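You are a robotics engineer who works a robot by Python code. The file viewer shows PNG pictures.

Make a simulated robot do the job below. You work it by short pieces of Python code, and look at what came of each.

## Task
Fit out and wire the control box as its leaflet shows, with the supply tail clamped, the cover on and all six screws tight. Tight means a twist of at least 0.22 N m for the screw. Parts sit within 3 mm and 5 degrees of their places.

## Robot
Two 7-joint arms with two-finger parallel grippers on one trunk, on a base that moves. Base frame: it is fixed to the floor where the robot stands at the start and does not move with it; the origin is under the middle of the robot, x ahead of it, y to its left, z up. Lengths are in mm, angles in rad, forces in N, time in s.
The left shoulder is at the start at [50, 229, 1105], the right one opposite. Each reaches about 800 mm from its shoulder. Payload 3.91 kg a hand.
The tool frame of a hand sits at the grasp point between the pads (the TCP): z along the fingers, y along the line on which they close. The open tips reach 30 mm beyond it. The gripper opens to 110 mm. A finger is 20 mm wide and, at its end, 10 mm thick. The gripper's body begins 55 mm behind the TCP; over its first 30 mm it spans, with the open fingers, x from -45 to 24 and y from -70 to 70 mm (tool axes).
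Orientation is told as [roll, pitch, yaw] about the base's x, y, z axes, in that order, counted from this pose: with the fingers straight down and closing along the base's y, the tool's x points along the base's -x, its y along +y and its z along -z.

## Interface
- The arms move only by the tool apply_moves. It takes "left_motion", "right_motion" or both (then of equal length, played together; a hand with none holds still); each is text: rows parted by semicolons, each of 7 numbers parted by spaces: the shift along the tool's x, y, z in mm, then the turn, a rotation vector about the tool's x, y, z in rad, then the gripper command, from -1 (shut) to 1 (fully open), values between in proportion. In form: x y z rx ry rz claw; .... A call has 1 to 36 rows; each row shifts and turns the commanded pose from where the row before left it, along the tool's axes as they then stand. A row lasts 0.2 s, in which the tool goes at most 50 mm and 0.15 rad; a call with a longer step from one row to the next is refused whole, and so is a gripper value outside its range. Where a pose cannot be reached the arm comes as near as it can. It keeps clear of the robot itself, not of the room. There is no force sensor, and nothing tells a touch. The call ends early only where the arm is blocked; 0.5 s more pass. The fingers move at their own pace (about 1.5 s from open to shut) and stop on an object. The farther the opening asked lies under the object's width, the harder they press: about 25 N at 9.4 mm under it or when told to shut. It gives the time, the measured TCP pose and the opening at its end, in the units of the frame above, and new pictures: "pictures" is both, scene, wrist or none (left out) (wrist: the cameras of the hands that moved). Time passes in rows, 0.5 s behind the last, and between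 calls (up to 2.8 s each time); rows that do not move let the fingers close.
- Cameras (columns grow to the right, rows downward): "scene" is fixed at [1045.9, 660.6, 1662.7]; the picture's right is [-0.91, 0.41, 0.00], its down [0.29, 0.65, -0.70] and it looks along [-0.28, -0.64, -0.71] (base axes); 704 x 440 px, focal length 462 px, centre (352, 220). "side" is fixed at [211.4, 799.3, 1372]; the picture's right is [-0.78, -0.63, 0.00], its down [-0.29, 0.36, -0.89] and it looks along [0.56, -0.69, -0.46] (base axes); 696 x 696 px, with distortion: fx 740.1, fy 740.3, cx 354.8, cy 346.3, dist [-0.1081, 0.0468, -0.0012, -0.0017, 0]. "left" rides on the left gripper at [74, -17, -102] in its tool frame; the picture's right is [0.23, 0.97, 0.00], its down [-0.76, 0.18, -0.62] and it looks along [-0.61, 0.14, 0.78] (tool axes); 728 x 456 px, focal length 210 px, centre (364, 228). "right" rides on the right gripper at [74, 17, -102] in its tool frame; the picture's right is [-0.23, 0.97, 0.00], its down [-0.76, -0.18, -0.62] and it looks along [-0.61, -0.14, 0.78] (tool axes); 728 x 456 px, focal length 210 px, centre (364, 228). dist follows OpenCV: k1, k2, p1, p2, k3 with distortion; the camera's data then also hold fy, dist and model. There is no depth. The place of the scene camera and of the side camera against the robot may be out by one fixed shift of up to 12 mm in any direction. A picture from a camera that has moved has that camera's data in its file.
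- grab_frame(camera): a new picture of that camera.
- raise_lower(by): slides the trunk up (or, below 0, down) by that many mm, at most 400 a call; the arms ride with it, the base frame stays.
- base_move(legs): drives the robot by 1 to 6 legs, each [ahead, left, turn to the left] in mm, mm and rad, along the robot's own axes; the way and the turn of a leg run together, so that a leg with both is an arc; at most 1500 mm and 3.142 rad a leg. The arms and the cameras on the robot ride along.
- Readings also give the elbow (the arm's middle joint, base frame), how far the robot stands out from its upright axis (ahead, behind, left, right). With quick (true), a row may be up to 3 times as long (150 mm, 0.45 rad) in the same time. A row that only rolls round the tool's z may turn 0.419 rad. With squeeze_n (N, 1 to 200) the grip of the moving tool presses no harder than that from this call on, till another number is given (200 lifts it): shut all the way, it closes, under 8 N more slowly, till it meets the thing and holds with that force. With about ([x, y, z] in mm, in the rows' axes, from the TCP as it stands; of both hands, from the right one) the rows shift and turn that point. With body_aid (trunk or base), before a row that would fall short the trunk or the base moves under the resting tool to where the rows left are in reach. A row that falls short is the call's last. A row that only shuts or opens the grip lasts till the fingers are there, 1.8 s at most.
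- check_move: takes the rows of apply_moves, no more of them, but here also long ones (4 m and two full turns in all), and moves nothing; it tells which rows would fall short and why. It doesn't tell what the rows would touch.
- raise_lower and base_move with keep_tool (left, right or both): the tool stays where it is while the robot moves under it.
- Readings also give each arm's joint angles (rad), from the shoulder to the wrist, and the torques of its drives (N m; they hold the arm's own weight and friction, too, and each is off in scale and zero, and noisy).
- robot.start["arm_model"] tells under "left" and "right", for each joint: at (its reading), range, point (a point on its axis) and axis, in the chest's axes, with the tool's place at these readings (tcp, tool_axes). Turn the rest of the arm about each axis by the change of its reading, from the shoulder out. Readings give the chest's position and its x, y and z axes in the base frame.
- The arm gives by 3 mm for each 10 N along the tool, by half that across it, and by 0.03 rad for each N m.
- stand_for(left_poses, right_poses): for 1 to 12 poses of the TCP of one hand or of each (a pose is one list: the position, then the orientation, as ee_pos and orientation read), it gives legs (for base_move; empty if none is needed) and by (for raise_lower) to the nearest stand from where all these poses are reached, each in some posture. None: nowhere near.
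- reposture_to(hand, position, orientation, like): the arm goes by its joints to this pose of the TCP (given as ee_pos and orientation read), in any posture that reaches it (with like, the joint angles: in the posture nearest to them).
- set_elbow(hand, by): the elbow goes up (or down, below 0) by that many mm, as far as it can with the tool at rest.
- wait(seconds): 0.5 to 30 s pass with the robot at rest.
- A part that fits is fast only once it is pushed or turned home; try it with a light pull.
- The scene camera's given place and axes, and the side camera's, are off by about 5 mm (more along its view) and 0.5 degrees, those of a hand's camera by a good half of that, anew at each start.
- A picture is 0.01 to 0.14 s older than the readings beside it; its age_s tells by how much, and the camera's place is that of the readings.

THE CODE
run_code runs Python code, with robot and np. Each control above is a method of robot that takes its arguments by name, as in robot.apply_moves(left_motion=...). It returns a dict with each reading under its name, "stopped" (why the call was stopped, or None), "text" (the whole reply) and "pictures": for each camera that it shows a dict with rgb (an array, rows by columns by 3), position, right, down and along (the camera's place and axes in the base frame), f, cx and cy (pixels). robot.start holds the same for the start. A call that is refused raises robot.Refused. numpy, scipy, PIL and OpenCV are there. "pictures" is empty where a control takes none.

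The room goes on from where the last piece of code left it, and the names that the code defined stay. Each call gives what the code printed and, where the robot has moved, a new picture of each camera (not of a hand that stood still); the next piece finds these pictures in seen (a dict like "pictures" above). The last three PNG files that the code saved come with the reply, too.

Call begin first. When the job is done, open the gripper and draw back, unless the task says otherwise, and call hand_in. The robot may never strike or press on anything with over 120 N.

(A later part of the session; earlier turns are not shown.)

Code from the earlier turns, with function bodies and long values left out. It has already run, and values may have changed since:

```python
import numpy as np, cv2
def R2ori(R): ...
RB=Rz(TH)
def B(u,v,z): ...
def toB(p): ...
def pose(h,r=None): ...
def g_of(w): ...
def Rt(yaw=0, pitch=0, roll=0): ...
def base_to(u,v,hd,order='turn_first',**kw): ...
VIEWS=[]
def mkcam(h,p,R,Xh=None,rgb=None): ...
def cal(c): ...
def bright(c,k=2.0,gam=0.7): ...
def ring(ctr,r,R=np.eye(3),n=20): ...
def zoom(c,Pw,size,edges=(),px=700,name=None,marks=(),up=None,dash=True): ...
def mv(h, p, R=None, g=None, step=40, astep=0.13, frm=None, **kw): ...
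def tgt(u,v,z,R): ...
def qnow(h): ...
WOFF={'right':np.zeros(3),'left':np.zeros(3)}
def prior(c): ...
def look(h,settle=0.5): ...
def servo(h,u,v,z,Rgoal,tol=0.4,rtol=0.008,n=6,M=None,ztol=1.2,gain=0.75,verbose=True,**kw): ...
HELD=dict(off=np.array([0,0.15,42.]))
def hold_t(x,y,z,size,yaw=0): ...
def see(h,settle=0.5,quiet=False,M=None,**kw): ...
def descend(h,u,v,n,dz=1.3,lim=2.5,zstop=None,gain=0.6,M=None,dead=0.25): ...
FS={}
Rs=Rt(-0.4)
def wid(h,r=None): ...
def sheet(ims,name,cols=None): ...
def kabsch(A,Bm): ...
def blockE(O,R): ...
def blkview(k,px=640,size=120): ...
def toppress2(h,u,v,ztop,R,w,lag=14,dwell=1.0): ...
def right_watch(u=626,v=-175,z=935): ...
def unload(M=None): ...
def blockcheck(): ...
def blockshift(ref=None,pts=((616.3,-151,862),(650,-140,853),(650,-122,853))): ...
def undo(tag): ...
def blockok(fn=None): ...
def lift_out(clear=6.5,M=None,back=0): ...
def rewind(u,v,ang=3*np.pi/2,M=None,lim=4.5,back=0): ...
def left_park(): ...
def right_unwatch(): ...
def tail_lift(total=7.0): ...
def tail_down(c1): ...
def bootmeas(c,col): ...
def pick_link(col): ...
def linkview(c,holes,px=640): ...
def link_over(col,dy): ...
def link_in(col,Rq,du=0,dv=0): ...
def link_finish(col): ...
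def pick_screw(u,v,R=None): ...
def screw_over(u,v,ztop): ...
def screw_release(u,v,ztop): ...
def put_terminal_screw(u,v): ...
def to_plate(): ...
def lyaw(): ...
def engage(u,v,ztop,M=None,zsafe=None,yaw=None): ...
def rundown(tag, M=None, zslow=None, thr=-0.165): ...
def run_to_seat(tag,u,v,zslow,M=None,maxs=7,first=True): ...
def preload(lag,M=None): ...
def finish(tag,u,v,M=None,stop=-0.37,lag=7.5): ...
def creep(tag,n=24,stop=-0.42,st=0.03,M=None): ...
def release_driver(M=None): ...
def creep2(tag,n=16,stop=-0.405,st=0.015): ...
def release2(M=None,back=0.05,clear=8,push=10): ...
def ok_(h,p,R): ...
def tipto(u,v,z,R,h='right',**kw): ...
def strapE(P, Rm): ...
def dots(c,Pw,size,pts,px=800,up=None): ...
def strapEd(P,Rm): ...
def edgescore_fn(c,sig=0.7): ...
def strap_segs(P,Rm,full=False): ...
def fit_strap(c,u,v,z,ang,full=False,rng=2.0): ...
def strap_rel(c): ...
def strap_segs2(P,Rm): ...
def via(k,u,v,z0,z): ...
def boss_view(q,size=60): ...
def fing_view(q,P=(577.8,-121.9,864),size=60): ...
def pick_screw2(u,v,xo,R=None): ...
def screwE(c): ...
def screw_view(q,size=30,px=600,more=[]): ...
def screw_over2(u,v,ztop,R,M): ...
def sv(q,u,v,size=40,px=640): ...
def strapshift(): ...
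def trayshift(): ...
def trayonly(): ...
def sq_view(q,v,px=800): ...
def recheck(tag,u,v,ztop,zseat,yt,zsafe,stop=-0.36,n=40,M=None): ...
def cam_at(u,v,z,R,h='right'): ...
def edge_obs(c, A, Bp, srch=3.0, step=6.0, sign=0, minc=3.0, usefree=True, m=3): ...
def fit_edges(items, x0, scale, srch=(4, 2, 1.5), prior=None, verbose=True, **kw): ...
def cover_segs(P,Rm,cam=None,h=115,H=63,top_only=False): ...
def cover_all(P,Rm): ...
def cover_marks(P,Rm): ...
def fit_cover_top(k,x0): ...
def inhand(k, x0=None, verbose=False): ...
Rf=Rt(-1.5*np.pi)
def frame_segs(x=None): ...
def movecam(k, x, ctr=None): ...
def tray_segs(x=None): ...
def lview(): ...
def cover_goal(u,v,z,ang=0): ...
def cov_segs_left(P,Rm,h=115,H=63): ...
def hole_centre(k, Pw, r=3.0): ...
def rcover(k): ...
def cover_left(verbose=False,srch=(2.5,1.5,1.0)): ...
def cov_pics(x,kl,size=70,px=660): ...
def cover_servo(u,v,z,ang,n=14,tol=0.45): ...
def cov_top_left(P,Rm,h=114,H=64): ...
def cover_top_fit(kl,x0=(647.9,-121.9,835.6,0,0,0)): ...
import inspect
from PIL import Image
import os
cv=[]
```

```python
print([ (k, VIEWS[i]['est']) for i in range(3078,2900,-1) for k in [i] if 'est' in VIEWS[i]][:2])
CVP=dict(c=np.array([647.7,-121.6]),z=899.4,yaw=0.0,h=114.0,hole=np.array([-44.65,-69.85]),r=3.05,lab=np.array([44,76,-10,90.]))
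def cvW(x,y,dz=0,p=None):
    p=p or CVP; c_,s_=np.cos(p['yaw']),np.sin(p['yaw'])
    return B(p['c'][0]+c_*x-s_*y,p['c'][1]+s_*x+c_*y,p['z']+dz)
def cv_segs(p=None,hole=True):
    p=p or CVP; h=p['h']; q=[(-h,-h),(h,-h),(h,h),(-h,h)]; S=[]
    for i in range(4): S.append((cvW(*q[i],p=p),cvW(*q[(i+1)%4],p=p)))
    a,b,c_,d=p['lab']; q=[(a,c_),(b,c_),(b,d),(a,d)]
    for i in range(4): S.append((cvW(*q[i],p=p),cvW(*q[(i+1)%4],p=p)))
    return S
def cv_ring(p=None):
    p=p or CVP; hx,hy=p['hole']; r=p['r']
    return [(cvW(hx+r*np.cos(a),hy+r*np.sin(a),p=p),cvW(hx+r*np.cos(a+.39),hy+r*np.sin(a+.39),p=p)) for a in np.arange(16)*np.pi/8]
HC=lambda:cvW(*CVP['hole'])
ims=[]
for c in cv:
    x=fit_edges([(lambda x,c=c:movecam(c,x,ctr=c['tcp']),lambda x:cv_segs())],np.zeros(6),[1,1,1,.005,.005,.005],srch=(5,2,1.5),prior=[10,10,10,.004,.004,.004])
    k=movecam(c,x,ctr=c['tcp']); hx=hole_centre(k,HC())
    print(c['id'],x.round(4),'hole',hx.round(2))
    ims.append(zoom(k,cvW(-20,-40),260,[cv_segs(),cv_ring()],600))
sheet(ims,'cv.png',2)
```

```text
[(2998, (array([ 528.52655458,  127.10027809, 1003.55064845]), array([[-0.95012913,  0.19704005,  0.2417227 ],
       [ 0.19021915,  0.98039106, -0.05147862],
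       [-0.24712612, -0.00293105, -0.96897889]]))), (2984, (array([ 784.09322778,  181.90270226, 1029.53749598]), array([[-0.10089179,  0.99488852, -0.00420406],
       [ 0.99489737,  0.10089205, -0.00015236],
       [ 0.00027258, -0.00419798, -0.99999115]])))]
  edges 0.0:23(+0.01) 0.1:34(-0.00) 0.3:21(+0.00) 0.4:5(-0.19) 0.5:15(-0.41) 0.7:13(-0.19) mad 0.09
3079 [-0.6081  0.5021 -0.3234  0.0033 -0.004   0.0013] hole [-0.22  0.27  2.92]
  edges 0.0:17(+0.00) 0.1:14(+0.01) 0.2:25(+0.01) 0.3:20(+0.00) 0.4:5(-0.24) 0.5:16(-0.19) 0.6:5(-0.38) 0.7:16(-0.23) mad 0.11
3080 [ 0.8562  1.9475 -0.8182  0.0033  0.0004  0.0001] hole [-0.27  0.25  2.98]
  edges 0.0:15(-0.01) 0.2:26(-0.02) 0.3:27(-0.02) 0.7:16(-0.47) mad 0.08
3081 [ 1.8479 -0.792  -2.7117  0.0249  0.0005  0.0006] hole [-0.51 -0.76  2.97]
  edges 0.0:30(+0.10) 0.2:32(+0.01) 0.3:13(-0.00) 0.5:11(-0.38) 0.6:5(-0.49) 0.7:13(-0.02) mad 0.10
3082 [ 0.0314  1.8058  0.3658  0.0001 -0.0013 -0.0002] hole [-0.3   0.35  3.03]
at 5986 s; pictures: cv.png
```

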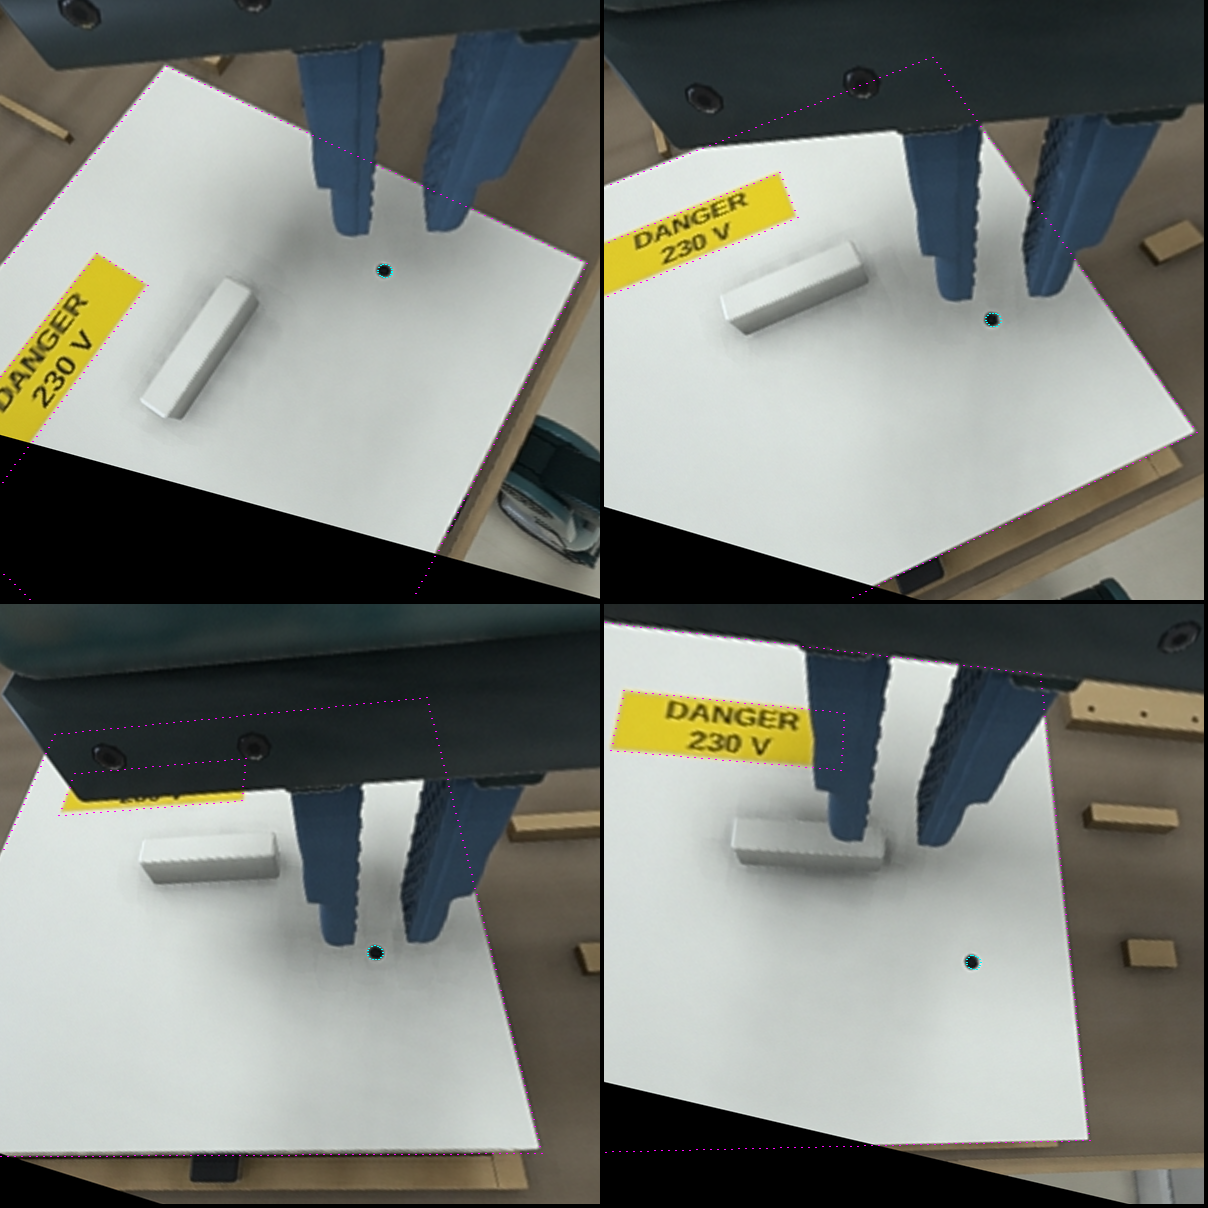

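```python
def cv_use(k,p=None):
    # which top edges give a clean line from this camera
    p=p or CVP; t=toB(k['position']); x,y=t[0]-p['c'][0],t[1]-p['c'][1]; h=p['h']
    out=[-y-h,x-h,y-h,-x-h]
    return [i for i in range(4) if out[i]<-3]+[4,5,6,7]
def P_of(x):
    return dict(CVP,yaw=x[0],hole=np.array(x[1:3]),r=x[3],lab=np.array(x[4:8]),h=114.0)
vs=[cal(i) for i in (3078,3079,3080,3081,3082)]
x0=np.r_[0,-44.9,-69.6,3.0,44.2,75.8,-9.8,89.8]
init=[]
for c in vs:
    us=cv_use(c)
    init+=list(fit_edges([(lambda x,c=c:movecam(c,x,ctr=c['tcp']),lambda x,us=us:[cv_segs()[i] for i in us])],np.zeros(6),[1,1,1,.005,.005,.005],srch=(5,2,1.5),prior=[10,10,10,.002,.002,.002],verbose=False))
print(np.reshape(init,(-1,6)).round(4))
items=[]
for j,c in enumerate(vs):
    us=cv_use(c)
    items.append((lambda x,c=c,j=j:movecam(c,x[8+6*j:14+6*j],ctr=c['tcp']),lambda x,us=us:[cv_segs(P_of(x))[i] for i in us]))
    items.append((lambda x,c=c,j=j:movecam(c,x[8+6*j:14+6*j],ctr=c['tcp']),lambda x:cv_ring(P_of(x))))
ii=np.reshape(init,(-1,6)).copy(); ii[:,3:]=0
X=fit_edges(items,np.r_[x0,ii.ravel()],np.r_[.005,np.ones(7),[1,1,1,.005,.005,.005]*5],srch=(2.5,1.5,1.2),prior=np.r_[.05,np.ones(7)*5,[10,10,10,.001,.001,.001]*5],verbose=False)
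print(X[:8].round(4)); print(X[8:].reshape(-1,6).round(4))
```

```text
[[-0.3352  1.9069  0.2062 -0.0015  0.0007  0.0005]
 [-0.5706  0.5692 -0.2657  0.0029 -0.0037  0.001 ]
 [ 0.8465  2.0597 -0.7429  0.0025  0.0002  0.0001]
 [ 0.5487  2.091   0.339   0.0007 -0.0006  0.0002]
 [ 0.0684  1.8181  0.3649  0.0001 -0.001  -0.0003]]
[  0.     -44.8597 -69.4464   2.7131  44.1928  75.6509  -9.6793  89.6817]
[[-0.4856  2.063   0.1233 -0.0021 -0.0004  0.    ]
 [-0.4573  0.9593 -0.0439  0.0013 -0.0026  0.0005]
 [ 0.861   2.3739 -0.563   0.0004  0.0003 -0.0002]
 [ 0.7304  2.1231  0.3815  0.0004 -0.0005  0.0001]
 [ 0.1842  1.9174  0.4246 -0.0005 -0.0003 -0.0004]]
at 5986 s; pictures: none, as the robot has not moved
```

```python
CVP.update(hole=np.array([-44.86,-69.45]),r=2.85,lab=np.array([44.2,75.7,-9.7,89.7]))
COV={'cover':True,'ring':True}
if '_see_lm' not in globals(): _see_lm=see
CDEV={'left':np.array([0.3,2.0,0.2]),'right':np.array([0.3,2.0,0.2])}
def loc_cover(c,ring=False,rp=0.0015,verbose=False):
    h=c['hand']; us=cv_use(c); S=[cv_segs()[i] for i in us]
    x0=np.r_[CDEV[h],0,0,0]; cam=lambda x:movecam(c,x,ctr=c['tcp'])
    x=fit_edges([(cam,lambda x:S)],x0,[1,1,1,.005,.005,.005],srch=(5,2,1.3),prior=[6,6,3,rp,rp,rp],verbose=verbose,step=5.0)
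    k=cam(x); n=[len(edge_obs(k,A,Bp,0.7,step=5.0)) for A,Bp in S]
    k['info']='cov%d dev %s rot %s n%s'%(sum(n),x[:3].round(1),(x[3:]*1e3).round(0),dict(zip(us,n)))
    k['dev']=x; k['n']=dict(zip(us,n))
    return k
def see(h,settle=0.5,quiet=False,M=None,**kw):
    M=COV if M is None else M
    if M is not COV: return _see_lm(h,settle,quiet,M,**kw)
    raw=look(h,settle); c=loc_cover(cal(raw))
    raw['est']=(c['tcp'],c['R'])
    if not quiet: print('view',c['id'],'tcp',toB(c['tcp']).round(2),'ori',R2ori(RB.T@c['R']).round(4),'w',c['w'],c.get('info',''))
    return c
for c in vs:
    k=loc_cover(c); print(c['id'],k['info'],hole_centre(k,HC()).round(2))
c=see('right'); print(toB(cal(c['id'])['position']),toB(c['position']))
print('hole',toB(HC()))
p,R=pose('right'); t=toB(p)
mv('right',B(640,-200,990),R); mv('right',B(700,-330,985),Rs)
mv('right',B(800,-500,945),Rs,g=g_of(16))
print(ok_('right',B(823.6,-527.4,872.6),Rs))
c=see('right',M=FS)
S6=B(823.6,-527.4,851)
sheet([zoom(bright(c,1.3,0.85),S6,90,[ring(S6,4.3)],700)],'s6.png',1)
```

```text
Traceback (most recent call last):
  File "code367", line 8, in loc_cover
    x=fit_edges([(cam,lambda x:S)],x0,[1,1,1,.005,.005,.005],srch=(5,2,1.3),prior=[6,6,3,rp,rp,rp],verbose=verbose,step=5.0)
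  File "code343", line 29, in fit_edges
    o=edge_obs(cc,A,Bp,sr,**kw)
  File "code343", line 12, in edge_obs
    if usefree and 'hand' in c and not free(c,uv,m): continue
                                       ~~~~^^^^^^^^
  File "code50", line 11, in free
    w=c.get('w',110); c0=mkcam('right',np.zeros(3),np.eye(3))
                         ~~~~~^^^^^^^^^^^^^^^^^^^^^^^^^^^^^^^
IndexError: only integers, slices (`:`), ellipsis (`...`), numpy.newaxis (`None`) and integer or boolean arrays are valid indices
at 5986 s; pictures: none, as the robot has not moved
```

```python
import dis
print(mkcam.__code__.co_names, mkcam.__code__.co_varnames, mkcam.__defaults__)
dis.dis(mkcam)
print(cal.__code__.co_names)
import os; print(os.listdir('.')[:400])
```

```text
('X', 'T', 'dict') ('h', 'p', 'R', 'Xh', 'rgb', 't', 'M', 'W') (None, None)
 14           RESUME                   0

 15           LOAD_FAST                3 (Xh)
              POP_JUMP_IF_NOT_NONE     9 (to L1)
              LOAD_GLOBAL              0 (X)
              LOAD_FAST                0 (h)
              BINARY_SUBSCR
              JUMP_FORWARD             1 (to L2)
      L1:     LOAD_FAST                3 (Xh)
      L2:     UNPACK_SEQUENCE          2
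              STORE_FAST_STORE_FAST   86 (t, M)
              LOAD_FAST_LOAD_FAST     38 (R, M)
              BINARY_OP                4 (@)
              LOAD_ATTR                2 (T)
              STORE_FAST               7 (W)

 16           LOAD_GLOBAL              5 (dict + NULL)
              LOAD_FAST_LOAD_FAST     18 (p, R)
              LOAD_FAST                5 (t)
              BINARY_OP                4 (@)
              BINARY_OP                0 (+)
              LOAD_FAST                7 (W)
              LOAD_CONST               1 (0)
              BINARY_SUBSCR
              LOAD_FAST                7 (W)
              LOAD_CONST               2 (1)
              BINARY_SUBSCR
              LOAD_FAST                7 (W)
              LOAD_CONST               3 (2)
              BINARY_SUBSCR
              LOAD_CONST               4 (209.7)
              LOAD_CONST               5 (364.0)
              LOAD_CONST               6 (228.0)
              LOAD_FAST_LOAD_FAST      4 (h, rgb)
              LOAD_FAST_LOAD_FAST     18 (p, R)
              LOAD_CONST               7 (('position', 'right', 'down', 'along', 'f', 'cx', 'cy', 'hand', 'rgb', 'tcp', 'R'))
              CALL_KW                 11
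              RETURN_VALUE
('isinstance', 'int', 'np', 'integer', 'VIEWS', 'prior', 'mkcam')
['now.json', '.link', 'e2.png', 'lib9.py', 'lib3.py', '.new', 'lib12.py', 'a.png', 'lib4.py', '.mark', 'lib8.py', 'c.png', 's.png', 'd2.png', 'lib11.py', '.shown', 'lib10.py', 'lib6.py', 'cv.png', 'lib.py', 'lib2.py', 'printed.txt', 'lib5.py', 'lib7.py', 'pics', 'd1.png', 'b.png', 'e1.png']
at 5986 s; pictures: none, as the robot has not moved
```

```python
def hand_eye(c):
    t=c['R'].T@(c['position']-c['tcp']); W=np.array([c['right'],c['down'],c['along']]); return t,W@c['R']
found={}
def scan(name,o,d=0):
    if isinstance(o,dict):
        if 'hand' in o and 'position' in o and 'tcp' in o and 'R' in o and 'age_s' not in o and o.get('f')==209.7:
            t,M_=hand_eye(o); key=(o['hand'],tuple(t.round(3)),tuple(M_[2].round(5)))
            found.setdefault(key,[]).append((name,o.get('id'),t,M_))
        elif d<2 and len(o)<60:
            for k_,v_ in list(o.items()): scan(f'{name}[{k_}]',v_,d+1)
    elif isinstance(o,(list,tuple)) and d<2 and len(o)<60:
        for j_,v_ in enumerate(o): scan(f'{name}[{j_}]',v_,d+1)
for k_,v_ in list(globals().items()):
    if k_ not in('VIEWS','found','__builtins__'): scan(k_,v_)
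for key,l_ in found.items(): print(key,len(l_),[(a[0],a[1]) for a in l_][:5],'max id',max((a[1] or 0) for a in l_))
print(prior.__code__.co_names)
```

```text
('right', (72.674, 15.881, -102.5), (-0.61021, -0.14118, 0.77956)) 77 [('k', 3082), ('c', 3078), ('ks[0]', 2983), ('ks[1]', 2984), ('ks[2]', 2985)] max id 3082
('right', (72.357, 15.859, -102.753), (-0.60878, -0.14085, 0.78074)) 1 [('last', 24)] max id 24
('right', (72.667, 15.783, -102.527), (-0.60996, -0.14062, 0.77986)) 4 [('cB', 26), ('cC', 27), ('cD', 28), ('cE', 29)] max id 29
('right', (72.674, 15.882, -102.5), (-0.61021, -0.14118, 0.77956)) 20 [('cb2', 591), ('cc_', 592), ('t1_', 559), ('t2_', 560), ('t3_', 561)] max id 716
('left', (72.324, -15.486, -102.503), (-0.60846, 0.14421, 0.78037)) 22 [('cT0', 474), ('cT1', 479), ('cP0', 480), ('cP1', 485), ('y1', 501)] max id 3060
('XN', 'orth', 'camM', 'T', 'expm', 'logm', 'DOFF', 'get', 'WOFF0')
at 5986 s; pictures: none, as the robot has not moved
```

```python
X={}
for key,l_ in found.items():
    a=max(l_,key=lambda a:(a[1] or 0))
    if (a[1] or 0)>3000: X[key[0]]=(a[2].copy(),a[3].copy())
X_BACKUP={h_:(a.copy(),b.copy()) for h_,(a,b) in X.items()}
print(X)
print('check',np.abs(cal(3082)['position']-vs[4]['position']).max(),np.abs(cal(3082)['along']-vs[4]['along']).max())
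# which globals do my helpers depend on, and are any of them among the names that I just set?
import types
mine={'cv','CVP','cvW','cv_segs','cv_ring','HC','ims','c','x','k','hx','cv_use','P_of','vs','x0','init','us','items','ii','j','COV','CDEV','found','key','l_','a','r','u','v','z','yaw','n','f'}
def gl(co):
    s={i.argval for i in dis.get_instructions(co) if i.opname=='LOAD_GLOBAL'}
    for q_ in co.co_consts:
        if isinstance(q_,types.CodeType): s|=gl(q_)
    return s
for n_,f_ in list(globals().items()):
    if isinstance(f_,types.FunctionType) and f_.__globals__ is globals():
        hit=gl(f_.__code__)&mine
        if hit: print(n_,hit)
```

```text
{'right': (array([  72.6737182 ,   15.88144858, -102.49974797]), array([[-0.22836812,  0.97357179, -0.00244295],
       [-0.7586079 , -0.17951624, -0.62632897],
       [-0.61021477, -0.14118033,  0.77955504]])), 'left': (array([  72.32433688,  -15.48625129, -102.50286538]), array([[ 0.22767733,  0.97373362, -0.00242266],
       [-0.76022592,  0.17619942, -0.62530818],
       [-0.60845673,  0.14421027,  0.78037415]]))}
check 1.1368683772161603e-13 0.5514483686866044
see {'COV'}
inhand {'COV'}
v_ {'found'}
walk {'n'}
rcover {'COV'}
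cover_goal {'COV'}
cover_left {'COV'}
cvW {'CVP'}
cv_segs {'cvW', 'CVP'}
cv_ring {'cvW', 'CVP'}
HC {'cvW', 'CVP'}
cv_use {'CVP'}
P_of {'CVP'}
loc_cover {'CDEV', 'cv_segs', 'cv_use'}
scan {'found'}
at 5986 s; pictures: none, as the robot has not moved
```

```python
X={h_:(a.copy(),b.T.copy()) for h_,(a,b) in X_BACKUP.items()}
X_BACKUP={h_:(a.copy(),b.copy()) for h_,(a,b) in X.items()}
print('check',[np.abs(cal(3082)[q_]-vs[4][q_]).max() for q_ in('position','right','down','along')])
for key,l_ in found.items():
    if key[0]=='left':
        nm,i_,_,_=max(l_,key=lambda a:(a[1] or 0)); o_=eval(nm); print(nm,i_,[np.abs(mkcam('left',o_['tcp'],o_['R'])[q_]-o_[q_]).max() for q_ in('position','right','down','along')])
for c in vs:
    k=loc_cover(c); print(c['id'],k['info'],hole_centre(k,HC()).round(2))
c=see('right'); print(toB(cal(c['id'])['position']),toB(c['position']))
print('hole',toB(HC()))
```

```text
check [1.1368683772161603e-13, 3.3306690738754696e-16, 3.3306690738754696e-16, 3.3306690738754696e-16]
kl 3060 [5.684341886080802e-14, 3.3306690738754696e-16, 5.551115123125783e-16, 6.661338147750939e-16]
3078 cov94 dev [-0.4  2.   0.1] rot [-2. -0.  0.] n{0: 12, 1: 36, 2: 0, 3: 24, 4: 6, 5: 9, 6: 1, 7: 6} [-0.13 -0.11  3.15]
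3079 cov131 dev [-0.4  0.9  0. ] rot [ 1. -2.  1.] n{0: 27, 1: 41, 2: 0, 3: 25, 4: 6, 5: 17, 6: 0, 7: 15} [0.1  0.04 2.92]
3080 cov141 dev [ 0.9  2.3 -0.6] rot [ 1.  0. -0.] n{0: 20, 1: 17, 2: 30, 3: 24, 4: 6, 5: 19, 6: 6, 7: 19} [ 0.03 -0.04  2.99]
3081 cov68 dev [0.8 2.1 0.4] rot [ 0. -0.  0.] n{0: 18, 1: 0, 2: 29, 4: 1, 5: 0, 6: 1, 7: 19} [0.09 0.03 3.03]
3082 cov122 dev [0.1 1.8 0.4] rot [ 0. -1. -1.] n{0: 35, 1: 0, 2: 38, 3: 15, 4: 0, 5: 13, 6: 6, 7: 15} [-0.08 -0.04  3.03]
view 3083 tcp [ 640.25 -150.    984.87] ori [0.0067 0.004  0.0034] w 16.0 cov122 dev [0.  1.8 0.4] rot [ 0. -1. -1.] n{0: 35, 1: 0, 2: 38, 3: 15, 4: 0, 5: 13, 6: 6, 7: 15}
[ 567.93063882 -135.04289695 1087.75745168] [ 567.93063882 -135.04289695 1087.75745168]
hole [ 602.84 -191.05  899.4 ]
at 5987 s; pictures: scene, side
```

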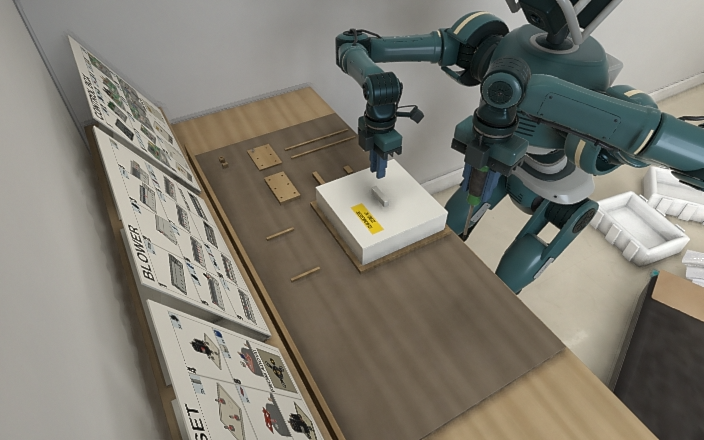

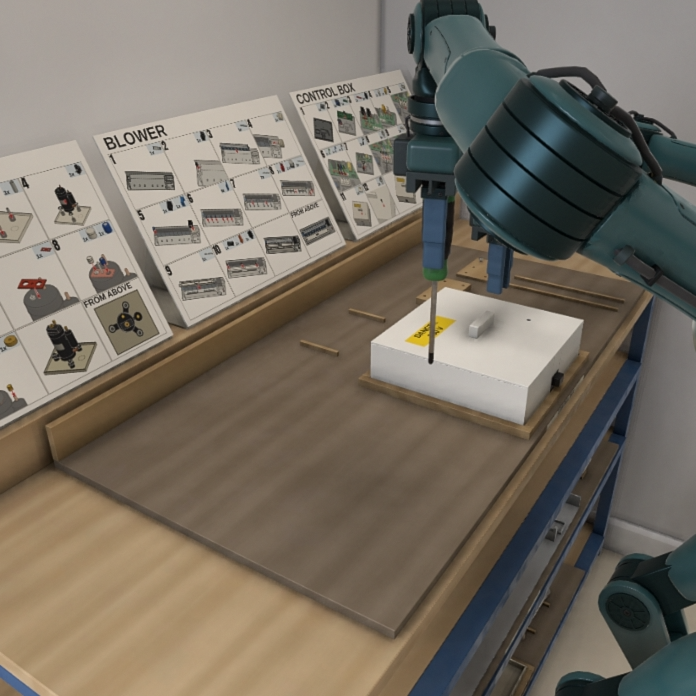

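```python
p,R=pose('right'); t=toB(p)
mv('right',B(640,-200,990),R); mv('right',B(700,-330,985),Rs)
for z_ in (925,900,882,872):
    print(z_,ok_('right',B(823.6,-527.4,z_),Rs),ok_('right',B(828,-530,z_),Rs))
mv('right',B(780,-490,940),Rs,g=g_of(16))
c=see('right',M=FS)
S6=B(823.6,-527.4,851)
sheet([zoom(bright(c,1.3,0.85),S6,90,[ring(S6,4.3)],700)],'s6.png',1)
```

```text
925 every row is in reach every row is in reach
900 every row is in reach every row is in reach
882 every row is in reach every row is in reach
872 every row is in reach every row is in reach
view 3084 tcp [ 779.14 -489.33  939.65] ori [ 0.001   0.0015 -0.3973] w 16.0 lm 11/11 med 0.09 dev [ 1.34 -0.26  0.22]
at 5992 s; pictures: scene, right, side, s6.png
```

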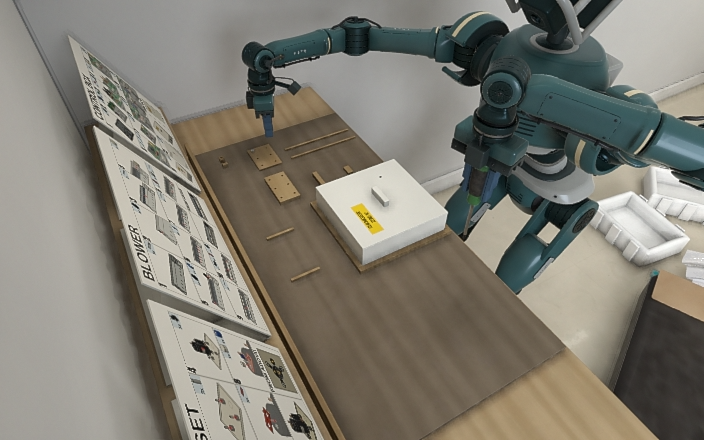

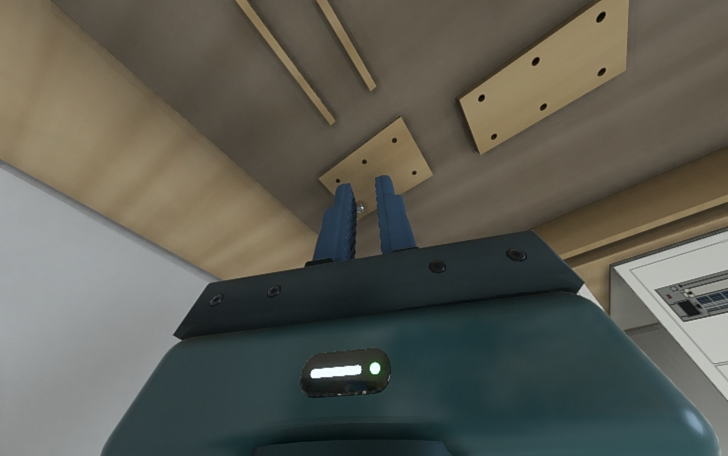

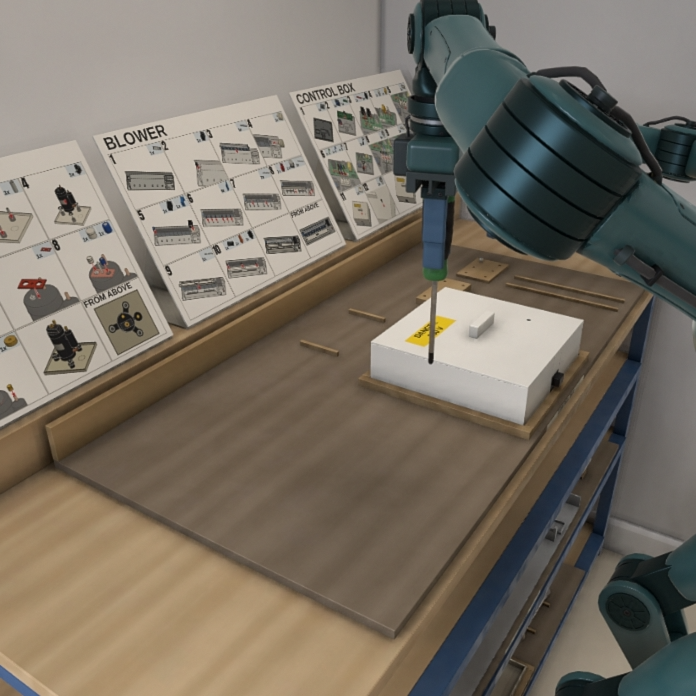

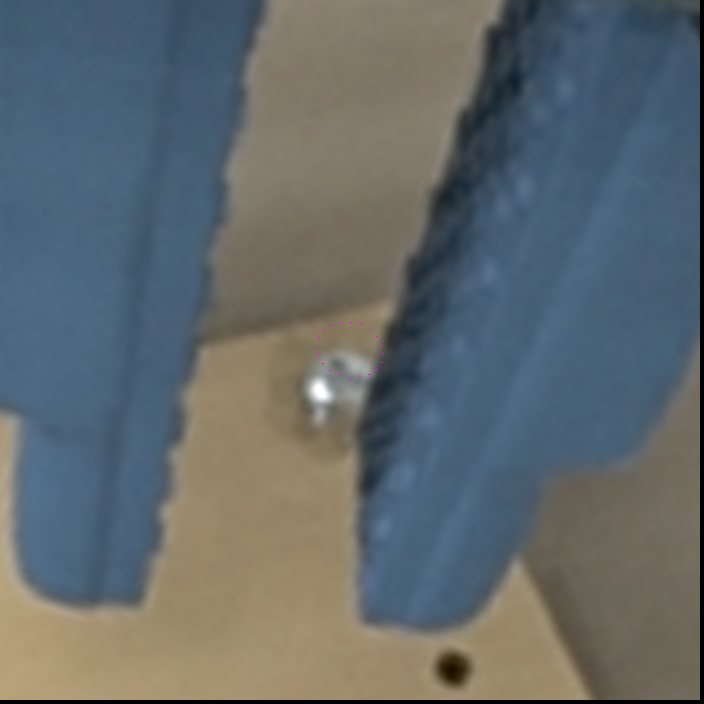

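```python
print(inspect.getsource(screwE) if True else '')
HELD.clear(); hold_t(0,0,0,(1,1,1))
mv('right',B(823.6,-527.4,915),Rs,g=g_of(16))
c1=servo('right',823.4,-527.75,890,Rs,tol=0.5,M=FS,n=5)
S6=B(823.6,-527.4,845.3)
print(qnow('right').round(2))
sheet([zoom(bright(k,1.3,0.85),S6,50,[ring(S6,4.3),ring(S6-[0,0,3.5],4.3)],600) for k in (c,c1)],'s6.png',2)
```

```text
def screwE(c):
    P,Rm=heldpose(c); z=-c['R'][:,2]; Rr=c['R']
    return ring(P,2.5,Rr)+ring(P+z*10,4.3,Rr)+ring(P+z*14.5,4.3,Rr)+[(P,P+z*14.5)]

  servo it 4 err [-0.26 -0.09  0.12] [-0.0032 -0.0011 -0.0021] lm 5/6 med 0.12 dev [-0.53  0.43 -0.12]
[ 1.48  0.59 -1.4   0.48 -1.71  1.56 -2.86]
at 6000 s; pictures: scene, right, side, s6.png
```

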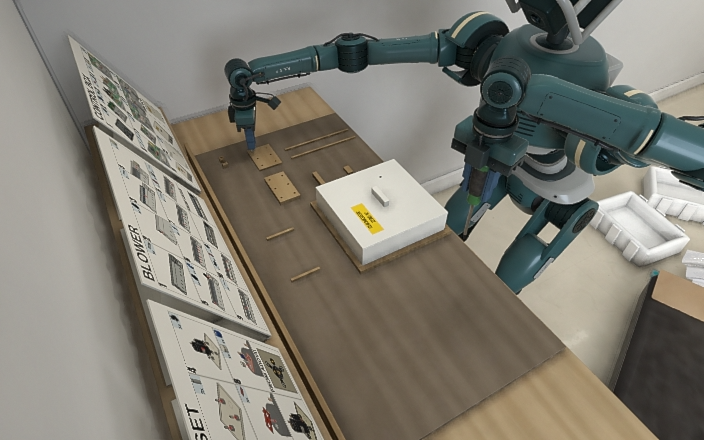

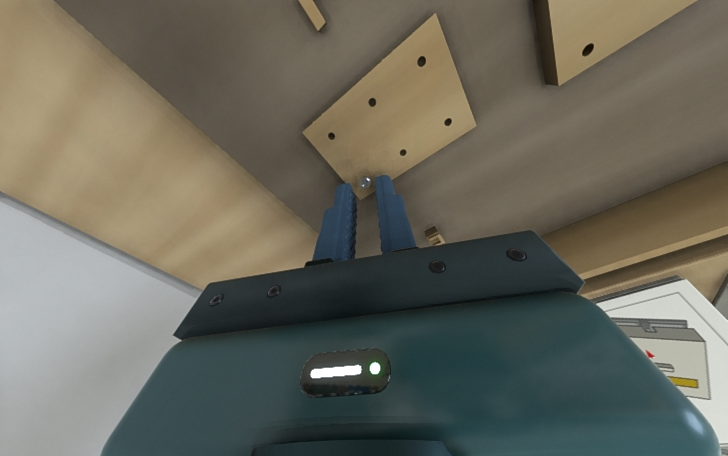

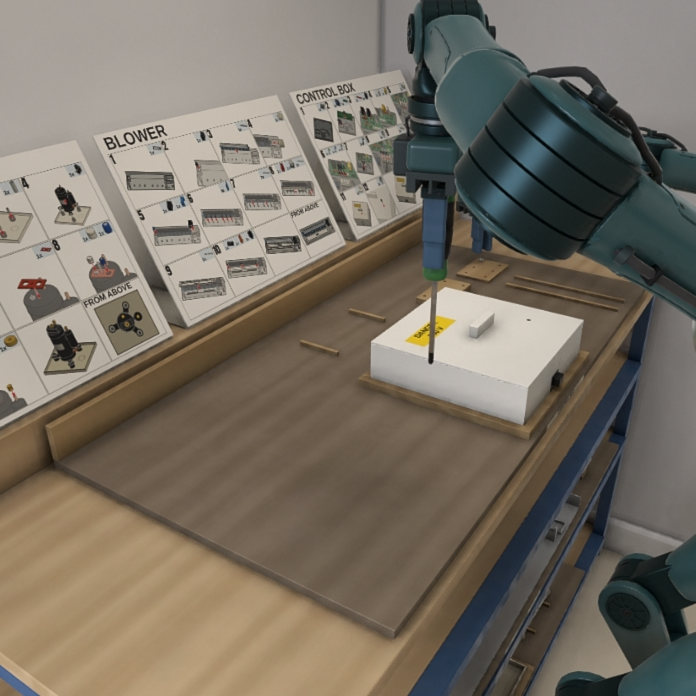

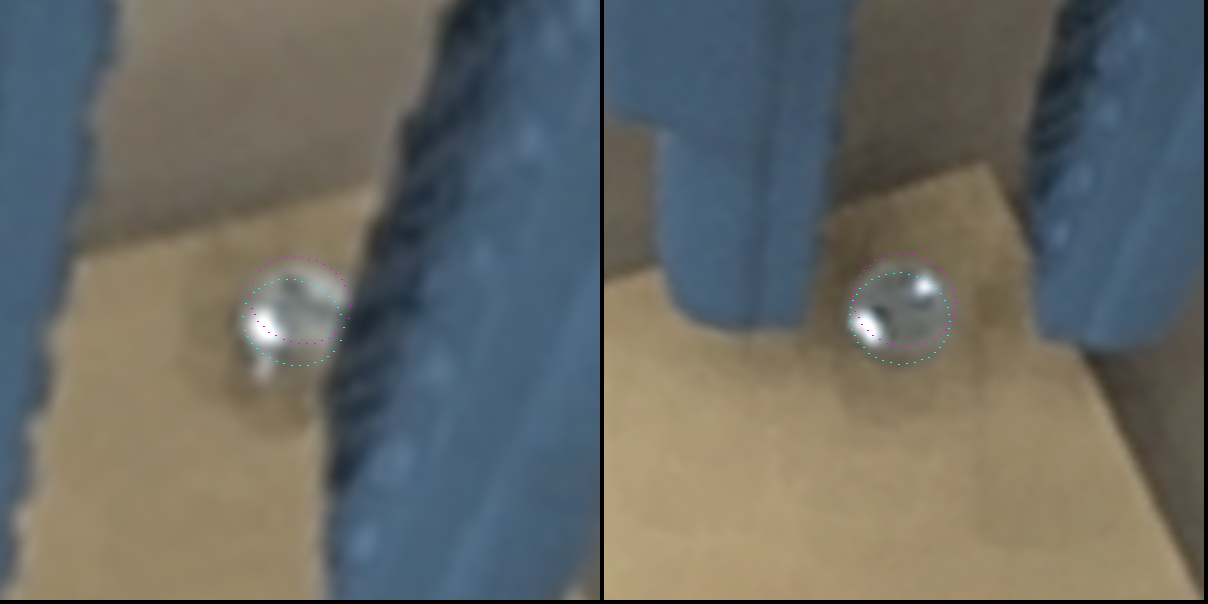

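```python
c0,c1,c2=pick_screw2(823.6,-527.4,0)
print(wid('right'),HELD)
sheet([zoom(bright(k,1.3,0.85),k['tcp']+k['R']@np.array([0,0,34.]),45,[screwE(k)],520) for k in (c0,c1,c2)],'s6.png',3)
```

```text
servo it 2 err [-0.22 -0.36 -0.38] [-0.0033  0.0017 -0.0022] lm 4/5 med 0.13 dev [-0.13  0.84 -0.61]
  servo it 4 err [-0.1   0.15  0.29] [-0.0025  0.0011 -0.0025] lm 4/5 med 0.11 dev [ 0.45  0.47 -0.27]
view 3099 tcp [ 823.48 -528.1   872.28] ori [ 0.002   0.0007 -0.3977] w 8.1 lm 4/5 med 0.08 dev [-0.48  0.7  -0.04]
view 3100 tcp [ 823.97 -528.86  901.87] ori [ 0.0022  0.0005 -0.3982] w 8.1 lm 5/6 med 0.15 dev [0.05 0.22 0.  ]
screw tip in tool [ 0.13  0.61 41.28]
8.1 {'off': array([ 0.1343901 ,  0.15      , 41.27725225]), 'Rp': array([[-0.,  1.,  0.],
       [ 1.,  0.,  0.],
       [ 0.,  0., -1.]]), 'size': (5, 5, 1)}
at 6013 s; pictures: scene, right, side, s6.png
```

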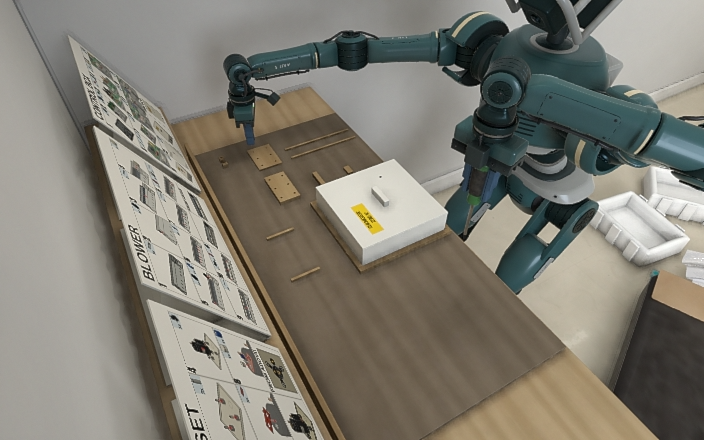

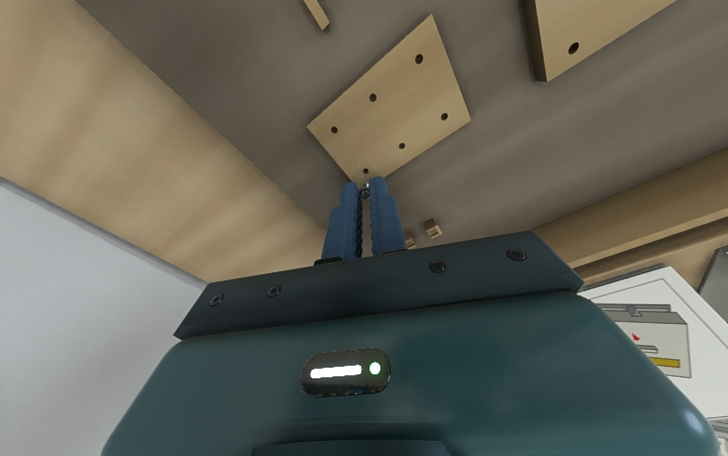

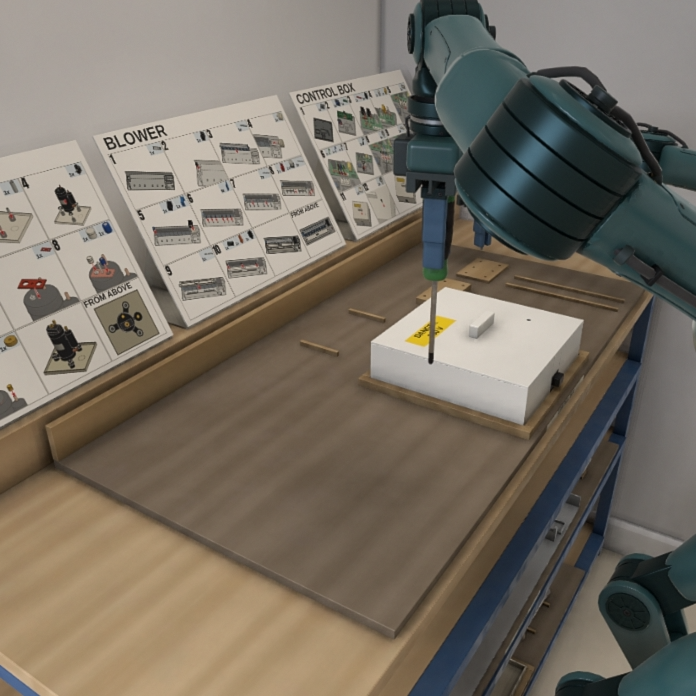

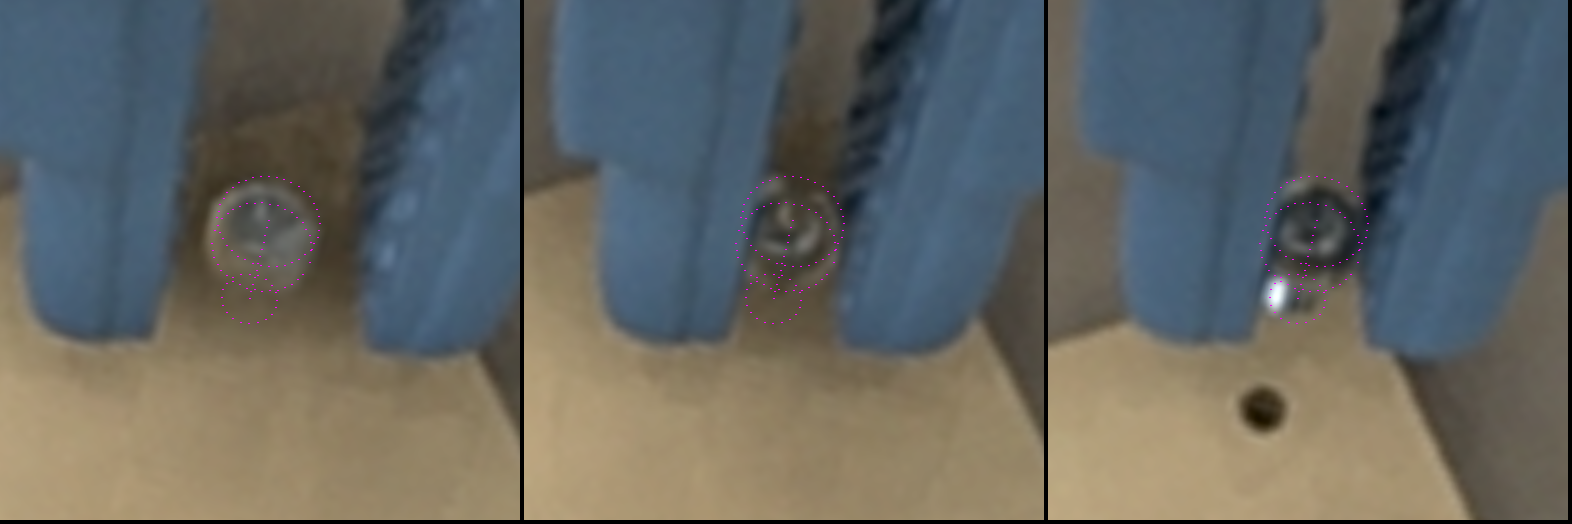

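```python
Rc6=Rt(-0.7)
mv('right',B(790,-490,945),Rs); mv('right',B(700,-340,1000),Rs); mv('right',B(615,-200,1000),Rc6)
H6=toB(HC()); U6,V6=H6[0]-0.3,H6[1]+0.3
mv('right',tgt(U6,V6,899.4+35,Rc6),Rc6)
c=servo('right',U6,V6,899.4+16,Rc6,tol=0.4,M=COV)
print(wid('right'),hole_centre(c,HC()).round(2))
c2=servo('right',U6,V6,899.4+6,Rc6,tol=0.3,M=COV)
sheet([zoom(bright(k,1.0,1.0),HC()+[0,0,10],45,[screwE(k),cv_ring()],700) for k in (c,c2)],'s6.png',2)
```

```text
servo it 1 err [ 0.23 -0.13  0.63] [ 0.0003 -0.0032 -0.002 ] cov125 dev [ 0.   1.1 -0.3] rot [ 1. -4.  2.] n{0: 11, 1: 26, 2: 15, 3: 23, 4: 6, 5: 19, 6: 6, 7: 19}
7.3 [-0.18  0.08  2.96]
  servo it 2 err [-0.06 -0.25 -0.23] [ 0.0008 -0.0019 -0.0022] cov105 dev [-1.1  0.9  0.6] rot [-0. -4.  1.] n{0: 11, 1: 22, 2: 0, 3: 22, 4: 6, 5: 19, 6: 6, 7: 19}
at 6023 s; pictures: scene, right, side, s6.png
```

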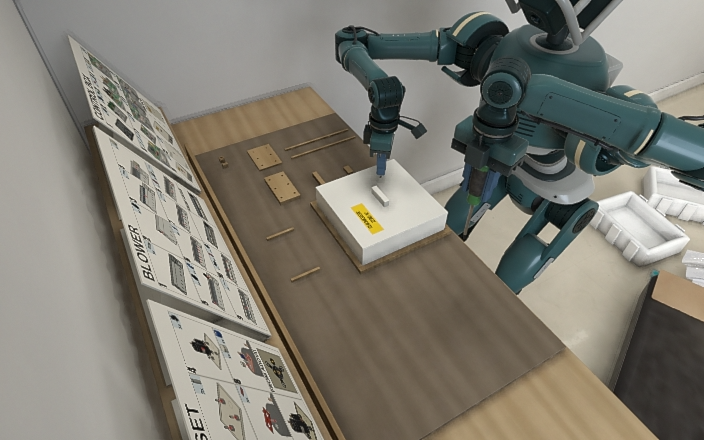

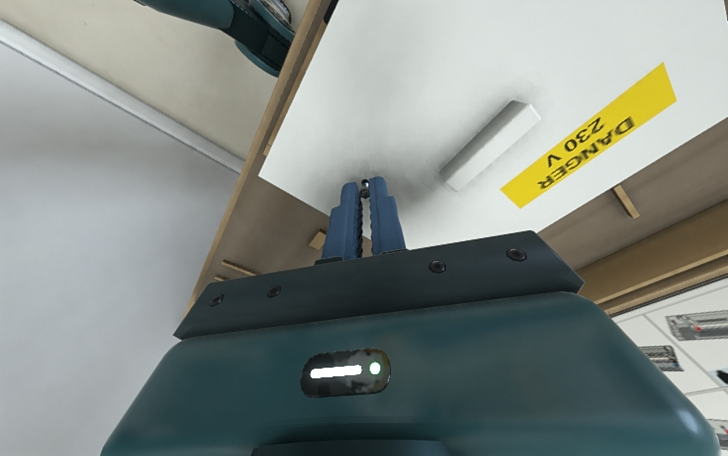

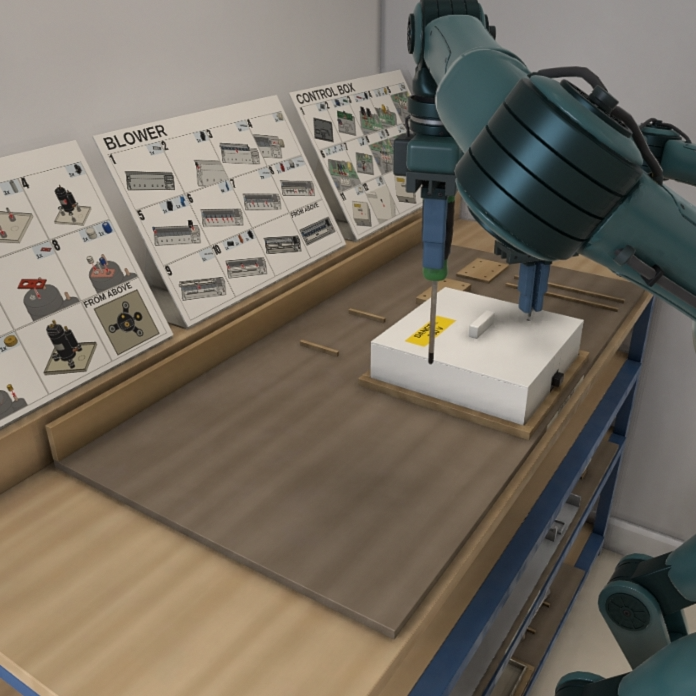

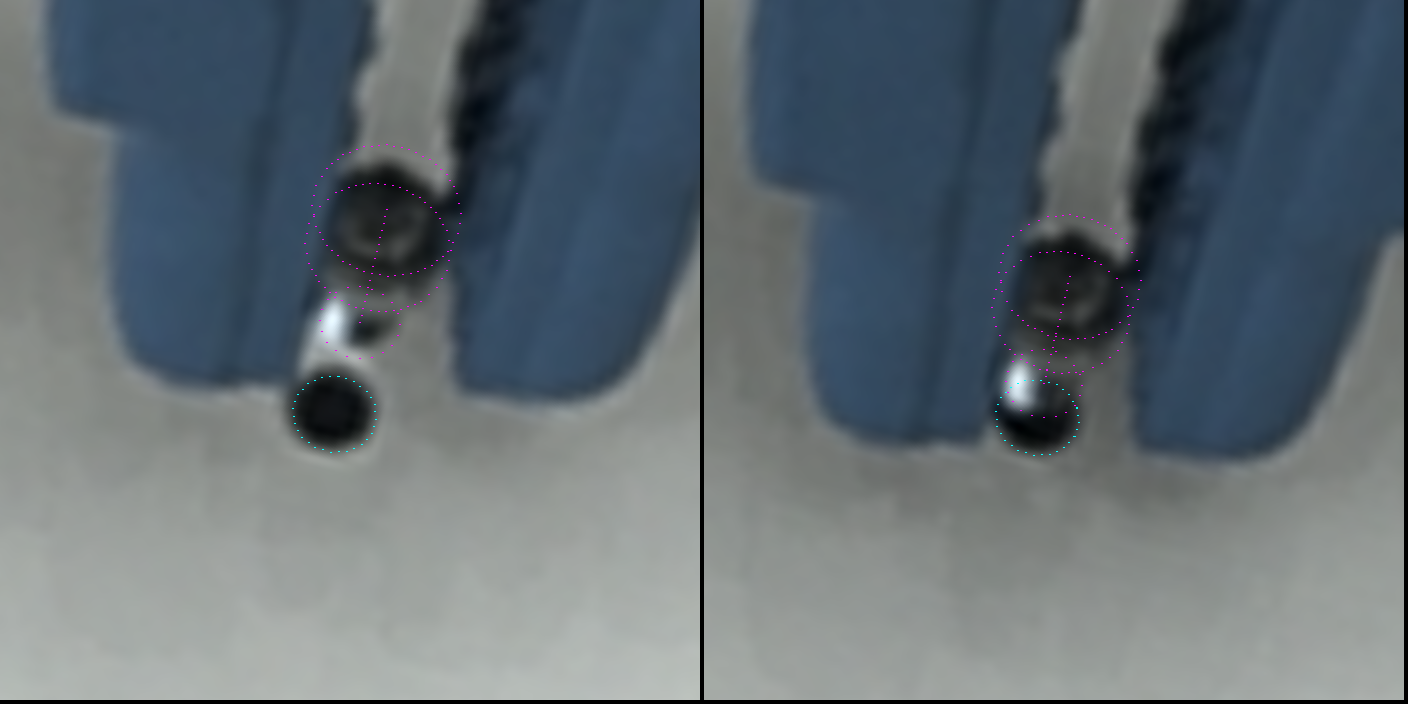

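```python
def sidecrop(cx=529,cy=312,w=40,s=10):
    im=robot.grab_frame(camera='side')['pictures']['side']['rgb']
    return np.array(Image.fromarray(im[cy-w//2-6:cy+w//2,cx-w//2:cx+w//2]).resize((w*s,(w+6)*s),Image.BICUBIC))
a1=sidecrop()
c=descend('right',U6,V6,12,dz=1.2,lim=2.2,M=COV)
a2=sidecrop()
sheet([a1,a2,zoom(bright(c,1.0,1.0),HC()+[0,0,10],45,[screwE(c),cv_ring()],600)],'s6.png',3)
```

```text
cmd -1.2 lag 0.2 part [ 601.74 -189.99  904.58] ori [-0.002  0.001 -0.698] F [-0.3 -1.2  0.4] cov105 d
cmd -2.4 lag 0.3 part [ 602.62 -190.47  903.53] ori [-0.002  0.001 -0.698] F [ 0.7  1.6 -0.6] cov104 d
cmd -3.6 lag 0.4 part [ 602.62 -190.5   902.43] ori [-0.002  0.001 -0.698] F [ 0.1  0.2 -0.2] cov104 d
cmd -4.8 lag 0.6 part [ 602.63 -190.48  901.38] ori [-0.002  0.001 -0.698] F [ 0.   0.4 -0.3] cov103 d
cmd -6.0 lag 0.7 part [ 602.65 -190.46  900.32] ori [-0.002  0.001 -0.698] F [ 0.1  0.5 -0.2] cov102 d
cmd -7.2 lag 0.8 part [ 602.65 -190.45  899.26] ori [-0.002  0.001 -0.698] F [ 0.8  0.6 -0.5] cov102 d
cmd -8.4 lag 1.0 part [ 602.66 -190.46  898.18] ori [-0.002  0.001 -0.698] F [ 0.2  0.6 -0.5] cov101 d
cmd -9.6 lag 0.1 part [ 602.69 -190.45  896.15] ori [-0.002  0.001 -0.698] F [ 0.8  0.8 -1. ] cov101 d
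cmd -10.8 lag 0.9 part [ 603.16 -191.21  895.72] ori [-0.002  0.001 -0.698] F [ 0.3 -0.6 -0.3] cov100 d
cmd -12.0 lag 0.6 part [ 602.84 -191.26  894.2 ] ori [-0.002  0.001 -0.698] F [ 1.2  1.5 -0.8] cov99 de
cmd -13.2 lag 0.6 part [ 603.   -191.56  893.03] ori [-0.002 -0.003 -0.698] F [ 3.  -1.5  0.5] cov99 de
cmd -14.4 lag 1.8 part [ 603.04 -191.63  892.98] ori [-0.002 -0.008 -0.701] F [ 2.4 -5.4  4.9] cov99 de
at 6037 s; pictures: scene, right, side, s6.png
```

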